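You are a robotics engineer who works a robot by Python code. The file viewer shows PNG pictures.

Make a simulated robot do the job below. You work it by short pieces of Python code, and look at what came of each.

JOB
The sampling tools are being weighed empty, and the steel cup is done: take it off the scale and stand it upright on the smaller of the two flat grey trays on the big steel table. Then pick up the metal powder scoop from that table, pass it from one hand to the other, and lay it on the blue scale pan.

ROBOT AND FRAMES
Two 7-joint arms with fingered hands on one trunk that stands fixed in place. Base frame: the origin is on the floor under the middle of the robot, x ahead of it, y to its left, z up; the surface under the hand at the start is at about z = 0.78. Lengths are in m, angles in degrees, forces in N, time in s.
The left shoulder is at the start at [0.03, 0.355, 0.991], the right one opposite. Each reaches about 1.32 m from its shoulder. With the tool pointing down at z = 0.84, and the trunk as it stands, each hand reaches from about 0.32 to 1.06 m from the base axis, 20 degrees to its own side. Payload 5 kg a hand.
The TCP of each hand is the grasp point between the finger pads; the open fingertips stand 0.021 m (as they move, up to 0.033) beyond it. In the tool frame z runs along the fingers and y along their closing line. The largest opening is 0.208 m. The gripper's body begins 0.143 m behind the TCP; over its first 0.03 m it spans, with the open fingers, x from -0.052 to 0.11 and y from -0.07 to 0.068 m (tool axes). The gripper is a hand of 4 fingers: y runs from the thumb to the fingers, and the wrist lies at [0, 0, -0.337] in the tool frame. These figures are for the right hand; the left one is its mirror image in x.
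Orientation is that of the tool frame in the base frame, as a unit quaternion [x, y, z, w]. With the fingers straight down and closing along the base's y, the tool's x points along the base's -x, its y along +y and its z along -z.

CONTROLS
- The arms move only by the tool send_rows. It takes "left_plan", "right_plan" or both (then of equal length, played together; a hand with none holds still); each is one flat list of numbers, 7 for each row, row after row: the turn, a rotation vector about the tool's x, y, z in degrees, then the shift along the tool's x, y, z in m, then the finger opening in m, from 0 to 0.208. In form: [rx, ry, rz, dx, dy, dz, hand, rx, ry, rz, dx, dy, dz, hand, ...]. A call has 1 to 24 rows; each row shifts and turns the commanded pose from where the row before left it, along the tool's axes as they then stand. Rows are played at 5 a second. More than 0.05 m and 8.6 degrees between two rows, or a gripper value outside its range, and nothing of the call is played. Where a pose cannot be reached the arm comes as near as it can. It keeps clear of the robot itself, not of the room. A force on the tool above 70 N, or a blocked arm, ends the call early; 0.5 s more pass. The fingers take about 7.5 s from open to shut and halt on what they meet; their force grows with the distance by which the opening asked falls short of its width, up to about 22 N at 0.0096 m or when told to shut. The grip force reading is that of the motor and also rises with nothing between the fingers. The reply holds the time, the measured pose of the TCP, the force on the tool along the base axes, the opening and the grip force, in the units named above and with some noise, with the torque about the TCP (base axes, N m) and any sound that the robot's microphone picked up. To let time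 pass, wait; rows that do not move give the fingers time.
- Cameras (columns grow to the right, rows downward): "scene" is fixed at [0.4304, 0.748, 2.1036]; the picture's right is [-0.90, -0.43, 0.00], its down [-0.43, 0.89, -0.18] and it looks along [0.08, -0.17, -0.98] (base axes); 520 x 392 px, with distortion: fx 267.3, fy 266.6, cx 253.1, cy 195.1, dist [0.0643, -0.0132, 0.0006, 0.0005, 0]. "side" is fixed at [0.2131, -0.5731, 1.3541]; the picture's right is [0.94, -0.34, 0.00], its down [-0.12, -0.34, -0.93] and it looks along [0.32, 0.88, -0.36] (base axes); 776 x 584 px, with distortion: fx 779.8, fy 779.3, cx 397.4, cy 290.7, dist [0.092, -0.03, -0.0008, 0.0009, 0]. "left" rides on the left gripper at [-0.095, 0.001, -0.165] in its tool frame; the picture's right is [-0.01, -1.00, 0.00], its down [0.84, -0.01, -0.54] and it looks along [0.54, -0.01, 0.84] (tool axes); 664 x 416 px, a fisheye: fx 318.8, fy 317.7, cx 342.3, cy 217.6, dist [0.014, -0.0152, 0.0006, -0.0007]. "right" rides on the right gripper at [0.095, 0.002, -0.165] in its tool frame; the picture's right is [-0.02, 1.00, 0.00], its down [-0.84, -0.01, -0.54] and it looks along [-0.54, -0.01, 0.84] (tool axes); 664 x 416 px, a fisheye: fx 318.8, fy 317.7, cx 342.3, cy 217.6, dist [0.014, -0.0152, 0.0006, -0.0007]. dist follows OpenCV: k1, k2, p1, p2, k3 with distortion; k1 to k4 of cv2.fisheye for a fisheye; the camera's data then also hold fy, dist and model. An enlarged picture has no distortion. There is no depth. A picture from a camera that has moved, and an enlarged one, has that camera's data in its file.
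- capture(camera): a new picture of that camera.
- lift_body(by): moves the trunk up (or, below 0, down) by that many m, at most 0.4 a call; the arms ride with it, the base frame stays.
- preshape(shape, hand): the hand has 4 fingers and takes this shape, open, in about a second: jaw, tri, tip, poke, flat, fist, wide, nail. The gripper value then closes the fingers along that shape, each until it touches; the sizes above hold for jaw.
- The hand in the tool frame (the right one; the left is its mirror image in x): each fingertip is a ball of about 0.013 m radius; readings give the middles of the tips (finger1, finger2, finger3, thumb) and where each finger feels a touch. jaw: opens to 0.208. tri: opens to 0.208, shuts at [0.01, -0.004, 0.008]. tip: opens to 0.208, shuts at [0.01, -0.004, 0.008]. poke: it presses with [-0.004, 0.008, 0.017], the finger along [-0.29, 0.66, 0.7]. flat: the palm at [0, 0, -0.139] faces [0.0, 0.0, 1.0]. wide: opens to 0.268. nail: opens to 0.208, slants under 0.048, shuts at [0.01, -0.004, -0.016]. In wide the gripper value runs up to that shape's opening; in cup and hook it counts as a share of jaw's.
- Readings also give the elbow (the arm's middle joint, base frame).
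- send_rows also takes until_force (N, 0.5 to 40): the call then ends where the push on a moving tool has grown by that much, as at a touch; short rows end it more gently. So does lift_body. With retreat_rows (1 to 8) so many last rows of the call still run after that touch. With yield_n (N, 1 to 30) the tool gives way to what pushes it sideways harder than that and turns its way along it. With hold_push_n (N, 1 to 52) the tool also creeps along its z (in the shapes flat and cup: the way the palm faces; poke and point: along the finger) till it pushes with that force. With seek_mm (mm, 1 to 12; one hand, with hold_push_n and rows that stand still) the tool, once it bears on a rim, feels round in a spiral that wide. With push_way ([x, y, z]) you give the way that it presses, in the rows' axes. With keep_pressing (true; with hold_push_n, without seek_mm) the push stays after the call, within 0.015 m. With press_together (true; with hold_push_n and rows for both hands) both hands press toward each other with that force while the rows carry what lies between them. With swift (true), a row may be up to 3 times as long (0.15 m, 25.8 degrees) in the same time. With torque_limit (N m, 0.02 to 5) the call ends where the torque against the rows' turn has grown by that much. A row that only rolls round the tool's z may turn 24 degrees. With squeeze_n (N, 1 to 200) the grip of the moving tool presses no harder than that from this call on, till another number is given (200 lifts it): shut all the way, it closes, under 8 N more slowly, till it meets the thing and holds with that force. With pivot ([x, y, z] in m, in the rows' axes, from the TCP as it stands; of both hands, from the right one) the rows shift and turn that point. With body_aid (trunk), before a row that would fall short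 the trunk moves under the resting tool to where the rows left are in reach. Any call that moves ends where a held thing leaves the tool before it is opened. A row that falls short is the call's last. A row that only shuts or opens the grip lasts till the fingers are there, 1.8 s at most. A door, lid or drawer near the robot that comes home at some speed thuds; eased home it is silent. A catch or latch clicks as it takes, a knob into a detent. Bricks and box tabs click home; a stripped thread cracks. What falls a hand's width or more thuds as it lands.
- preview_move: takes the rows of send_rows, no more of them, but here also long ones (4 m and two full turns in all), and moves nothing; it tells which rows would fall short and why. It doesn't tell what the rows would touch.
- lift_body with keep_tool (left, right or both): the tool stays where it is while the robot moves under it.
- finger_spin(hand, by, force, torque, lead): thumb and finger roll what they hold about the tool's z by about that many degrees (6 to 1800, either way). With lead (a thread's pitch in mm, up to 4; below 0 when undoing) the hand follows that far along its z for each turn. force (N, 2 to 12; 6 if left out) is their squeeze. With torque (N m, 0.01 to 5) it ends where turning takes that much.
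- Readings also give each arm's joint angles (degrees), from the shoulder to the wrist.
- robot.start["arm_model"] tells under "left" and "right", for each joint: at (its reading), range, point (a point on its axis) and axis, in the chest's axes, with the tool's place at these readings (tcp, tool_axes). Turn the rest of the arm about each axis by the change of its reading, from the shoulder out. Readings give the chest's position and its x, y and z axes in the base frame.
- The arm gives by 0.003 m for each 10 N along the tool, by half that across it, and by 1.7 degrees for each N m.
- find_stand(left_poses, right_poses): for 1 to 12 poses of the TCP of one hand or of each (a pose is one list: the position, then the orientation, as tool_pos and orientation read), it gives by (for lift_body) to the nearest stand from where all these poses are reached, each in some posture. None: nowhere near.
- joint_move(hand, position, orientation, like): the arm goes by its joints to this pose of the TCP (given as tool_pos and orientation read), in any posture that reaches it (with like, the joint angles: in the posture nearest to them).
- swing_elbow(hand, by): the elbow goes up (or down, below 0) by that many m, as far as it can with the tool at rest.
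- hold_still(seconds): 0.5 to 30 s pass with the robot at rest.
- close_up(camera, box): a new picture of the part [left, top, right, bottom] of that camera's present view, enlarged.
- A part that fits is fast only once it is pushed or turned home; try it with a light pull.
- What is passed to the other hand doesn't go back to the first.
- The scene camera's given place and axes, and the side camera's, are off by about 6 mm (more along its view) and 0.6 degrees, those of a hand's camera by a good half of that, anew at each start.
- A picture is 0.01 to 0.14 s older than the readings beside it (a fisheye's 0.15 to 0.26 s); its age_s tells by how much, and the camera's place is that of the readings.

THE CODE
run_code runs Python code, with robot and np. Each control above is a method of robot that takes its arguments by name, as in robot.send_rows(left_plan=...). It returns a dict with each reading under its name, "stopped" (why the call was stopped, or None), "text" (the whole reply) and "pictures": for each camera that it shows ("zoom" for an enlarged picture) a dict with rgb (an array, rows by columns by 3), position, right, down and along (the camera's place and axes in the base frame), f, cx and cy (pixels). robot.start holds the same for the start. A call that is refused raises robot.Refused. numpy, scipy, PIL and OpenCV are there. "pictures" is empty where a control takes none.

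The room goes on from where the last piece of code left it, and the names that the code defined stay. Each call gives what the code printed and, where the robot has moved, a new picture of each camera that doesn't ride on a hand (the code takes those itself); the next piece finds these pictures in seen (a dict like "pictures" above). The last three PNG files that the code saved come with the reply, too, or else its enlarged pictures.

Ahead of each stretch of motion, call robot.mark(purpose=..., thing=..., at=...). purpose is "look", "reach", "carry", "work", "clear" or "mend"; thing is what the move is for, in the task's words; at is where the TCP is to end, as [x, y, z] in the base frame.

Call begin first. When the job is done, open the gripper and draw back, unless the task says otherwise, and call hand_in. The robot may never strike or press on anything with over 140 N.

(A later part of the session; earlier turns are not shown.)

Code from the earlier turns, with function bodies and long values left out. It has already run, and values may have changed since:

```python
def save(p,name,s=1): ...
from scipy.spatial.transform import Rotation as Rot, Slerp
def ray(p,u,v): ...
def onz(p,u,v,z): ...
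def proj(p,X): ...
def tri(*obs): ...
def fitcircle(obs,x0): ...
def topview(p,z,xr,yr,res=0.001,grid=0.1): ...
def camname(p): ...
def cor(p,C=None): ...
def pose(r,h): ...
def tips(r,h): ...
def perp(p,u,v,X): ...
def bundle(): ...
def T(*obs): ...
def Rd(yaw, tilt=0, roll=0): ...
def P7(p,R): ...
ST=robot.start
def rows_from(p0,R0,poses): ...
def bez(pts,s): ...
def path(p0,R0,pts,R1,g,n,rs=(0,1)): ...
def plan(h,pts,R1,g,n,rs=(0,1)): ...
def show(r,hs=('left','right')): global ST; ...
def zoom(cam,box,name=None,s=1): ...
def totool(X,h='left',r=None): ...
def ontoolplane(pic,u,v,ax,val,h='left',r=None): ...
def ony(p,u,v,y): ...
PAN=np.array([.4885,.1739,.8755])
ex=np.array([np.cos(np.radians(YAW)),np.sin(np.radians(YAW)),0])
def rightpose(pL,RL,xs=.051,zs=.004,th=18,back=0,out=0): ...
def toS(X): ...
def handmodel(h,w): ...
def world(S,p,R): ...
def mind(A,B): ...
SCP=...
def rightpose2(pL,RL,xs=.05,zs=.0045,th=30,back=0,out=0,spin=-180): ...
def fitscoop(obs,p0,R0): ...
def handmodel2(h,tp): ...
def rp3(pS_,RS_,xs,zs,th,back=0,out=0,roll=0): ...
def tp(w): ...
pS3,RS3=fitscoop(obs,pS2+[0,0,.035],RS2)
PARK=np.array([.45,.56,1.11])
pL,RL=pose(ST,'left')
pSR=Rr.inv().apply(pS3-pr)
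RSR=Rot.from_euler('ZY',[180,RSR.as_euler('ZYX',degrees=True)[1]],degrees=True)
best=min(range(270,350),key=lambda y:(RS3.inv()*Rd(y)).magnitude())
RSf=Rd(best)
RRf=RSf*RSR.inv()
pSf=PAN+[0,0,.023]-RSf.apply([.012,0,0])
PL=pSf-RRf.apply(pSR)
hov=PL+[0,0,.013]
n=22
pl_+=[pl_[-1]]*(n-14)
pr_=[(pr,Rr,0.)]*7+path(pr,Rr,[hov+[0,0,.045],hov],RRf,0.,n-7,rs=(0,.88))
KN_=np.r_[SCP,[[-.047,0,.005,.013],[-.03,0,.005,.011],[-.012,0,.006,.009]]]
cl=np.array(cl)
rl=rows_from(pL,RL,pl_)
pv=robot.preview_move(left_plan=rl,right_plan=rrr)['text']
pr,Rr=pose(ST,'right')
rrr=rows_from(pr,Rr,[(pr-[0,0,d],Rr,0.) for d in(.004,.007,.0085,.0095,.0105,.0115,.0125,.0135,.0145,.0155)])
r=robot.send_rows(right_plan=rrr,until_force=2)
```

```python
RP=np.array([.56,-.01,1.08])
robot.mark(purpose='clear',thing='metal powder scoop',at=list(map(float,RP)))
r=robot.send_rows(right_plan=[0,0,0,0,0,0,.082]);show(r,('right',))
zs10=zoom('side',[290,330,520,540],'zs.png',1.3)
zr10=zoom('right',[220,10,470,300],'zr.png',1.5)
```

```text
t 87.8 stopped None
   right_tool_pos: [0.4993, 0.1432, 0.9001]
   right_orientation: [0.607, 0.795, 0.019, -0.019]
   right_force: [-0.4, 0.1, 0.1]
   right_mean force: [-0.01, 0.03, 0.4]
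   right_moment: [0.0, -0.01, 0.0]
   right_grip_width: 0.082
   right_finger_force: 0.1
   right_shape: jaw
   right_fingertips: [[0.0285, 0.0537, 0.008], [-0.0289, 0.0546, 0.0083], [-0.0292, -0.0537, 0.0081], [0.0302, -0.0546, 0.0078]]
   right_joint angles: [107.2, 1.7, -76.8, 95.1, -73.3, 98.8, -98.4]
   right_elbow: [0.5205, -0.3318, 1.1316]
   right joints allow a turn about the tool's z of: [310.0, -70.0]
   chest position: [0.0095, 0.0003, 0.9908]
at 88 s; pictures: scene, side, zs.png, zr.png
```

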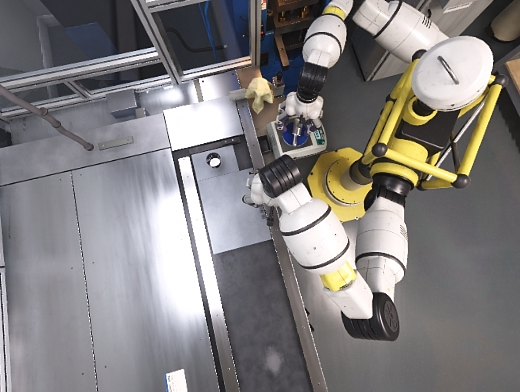

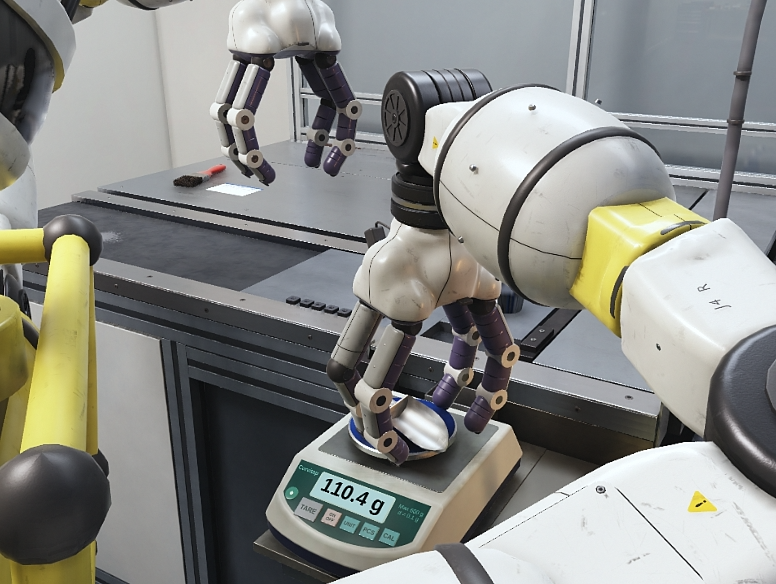

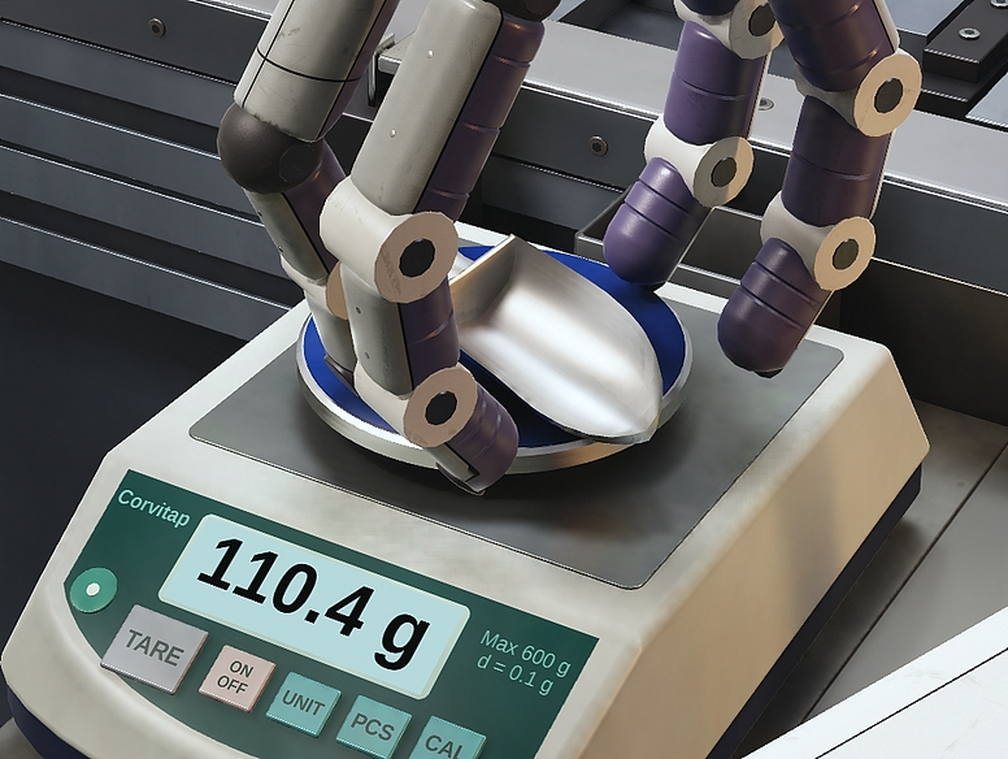

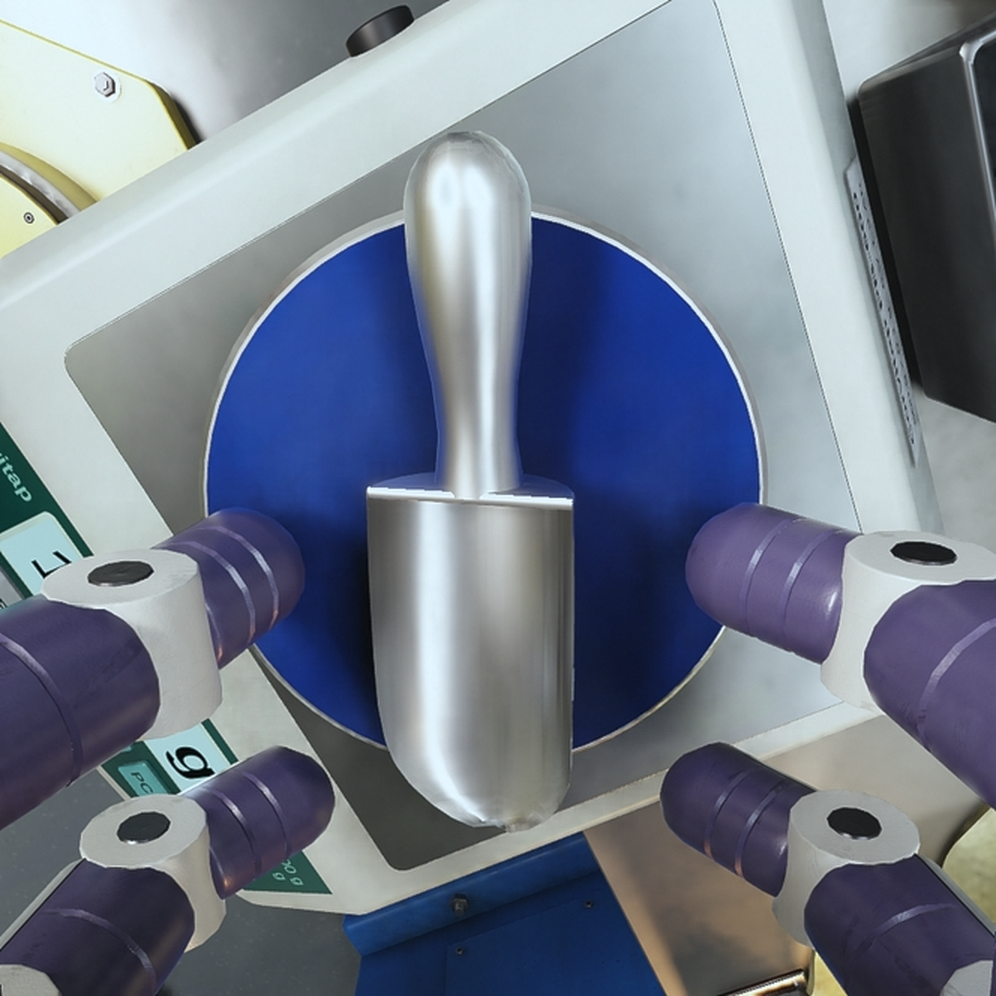

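```python
pr,Rr=pose(ST,'right')
RP=np.array([.58,.0,1.06])
robot.mark(purpose='clear',thing='metal powder scoop',at=list(map(float,RP)))
rrr=plan('right',[pr+[0,0,.08],pr+[0,0,.14],RP],Rr,.082,11)
pv=robot.preview_move(right_plan=rrr)['text'];print(pv)
if pv.startswith('every'):
    r=robot.send_rows(right_plan=rrr);show(r)
zf1=zoom('side',[255,320,535,560],'f1.png',1.3)
zf2=zoom('scene',[170,80,350,215],'f2.png',2)
lf=robot.capture(camera='left')['pictures']['left'];lf['cam']='left';save(lf,'f3.png',1.6)
```

```text
right max step 0.0 0.03
every row is in reach
right fingertips at the last pose, as now bent (base frame): [[0.624, 0.041, 1.054], [0.639, -0.015, 1.051], [0.534, -0.043, 1.051], [0.519, 0.014, 1.054]]
t 90.5 stopped None
   left_tool_pos: [0.45, 0.5592, 1.1097]
   left_orientation: [0.793, -0.609, -0.001, 0.0]
   left_force: [-0.4, -0.4, 0.8]
   left_moment: [0.0, 0.04, -0.01]
   left_grip_width: 0.0793
   left_finger_force: 0.0
   left_shape: tip
   left_fingertips: [[-0.029, 0.0533, 0.0095], [0.0296, 0.0523, 0.008], [0.0293, -0.0523, 0.0076], [-0.0295, -0.0524, 0.0084]]
   left_joint angles: [1.7, 122.5, 33.8, 105.6, -47.7, 107.5, 47.6]
   left_elbow: [0.0638, 0.7727, 1.2797]
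   right_tool_pos: [0.5778, -0.0006, 1.0591]
   right_orientation: [0.606, 0.795, 0.019, -0.021]
   right_force: [0.4, -0.2, -0.4]
   right_moment: [0.03, 0.07, 0.04]
   right_grip_width: 0.0823
   right_finger_force: 0.0
   right_shape: jaw
   right_fingertips: [[0.0285, 0.0537, 0.008], [-0.0289, 0.0546, 0.0083], [-0.0292, -0.0537, 0.0081], [0.0302, -0.0546, 0.0078]]
   right_joint angles: [123.9, 15.1, -83.8, 86.9, -58.0, 101.9, -117.5]
   right_elbow: [0.4531, -0.4526, 1.2592]
   right joints allow a turn about the tool's z of: [330.0, -60.0]
   chest position: [0.0096, 0.0003, 0.9909]
at 90 s; pictures: scene, side, f1.png, f2.png, f3.png
```

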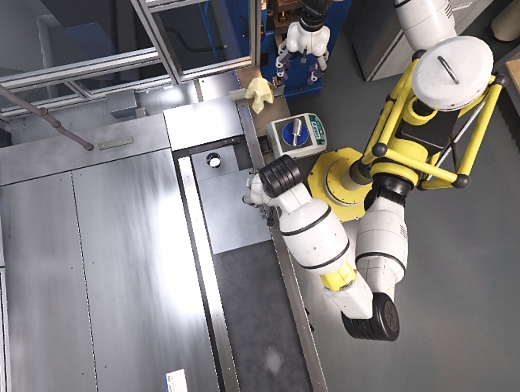

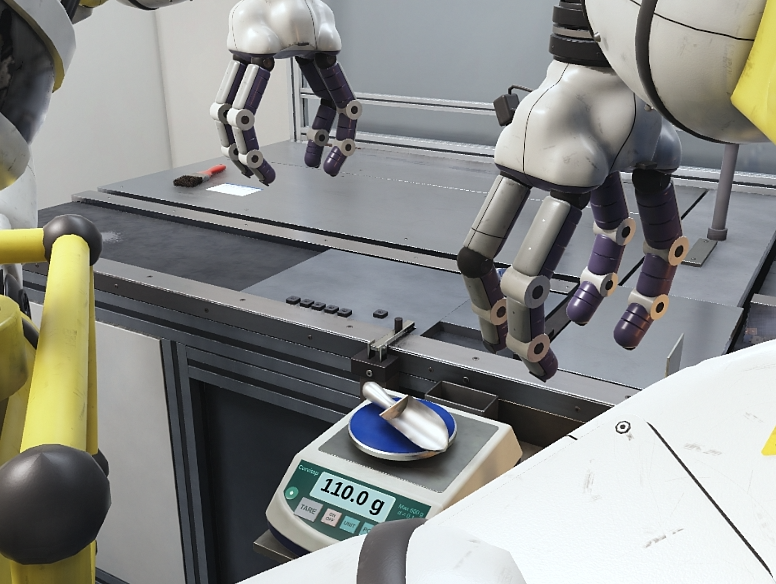

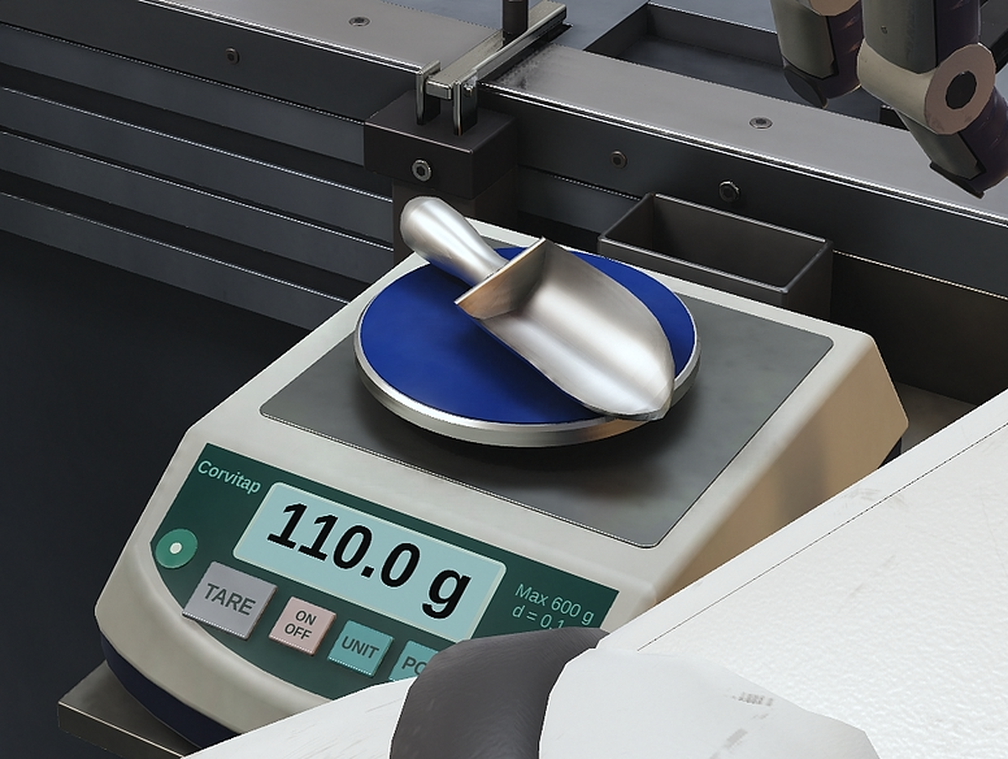

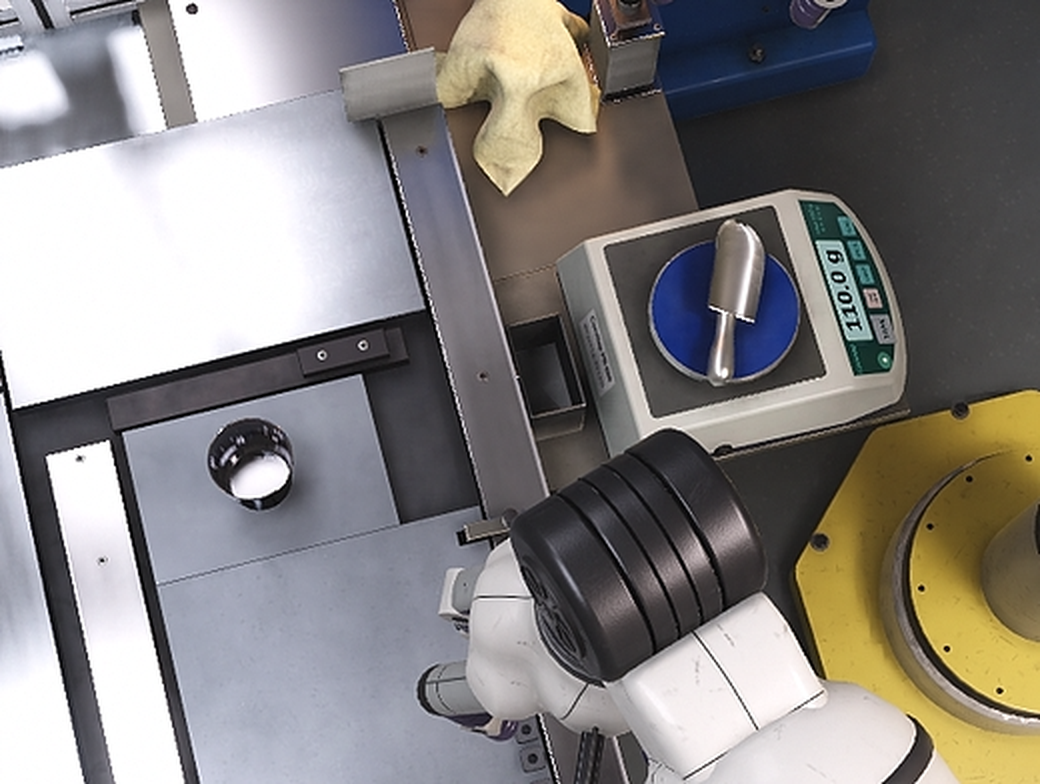

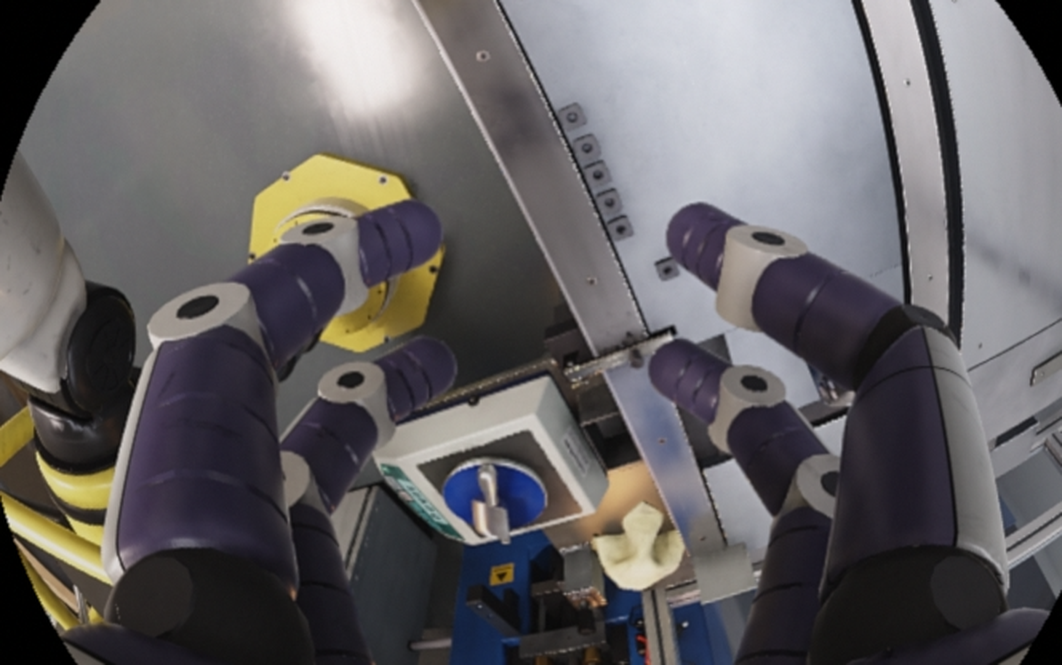

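Request:
hand_in()

```text
Handed in.
```

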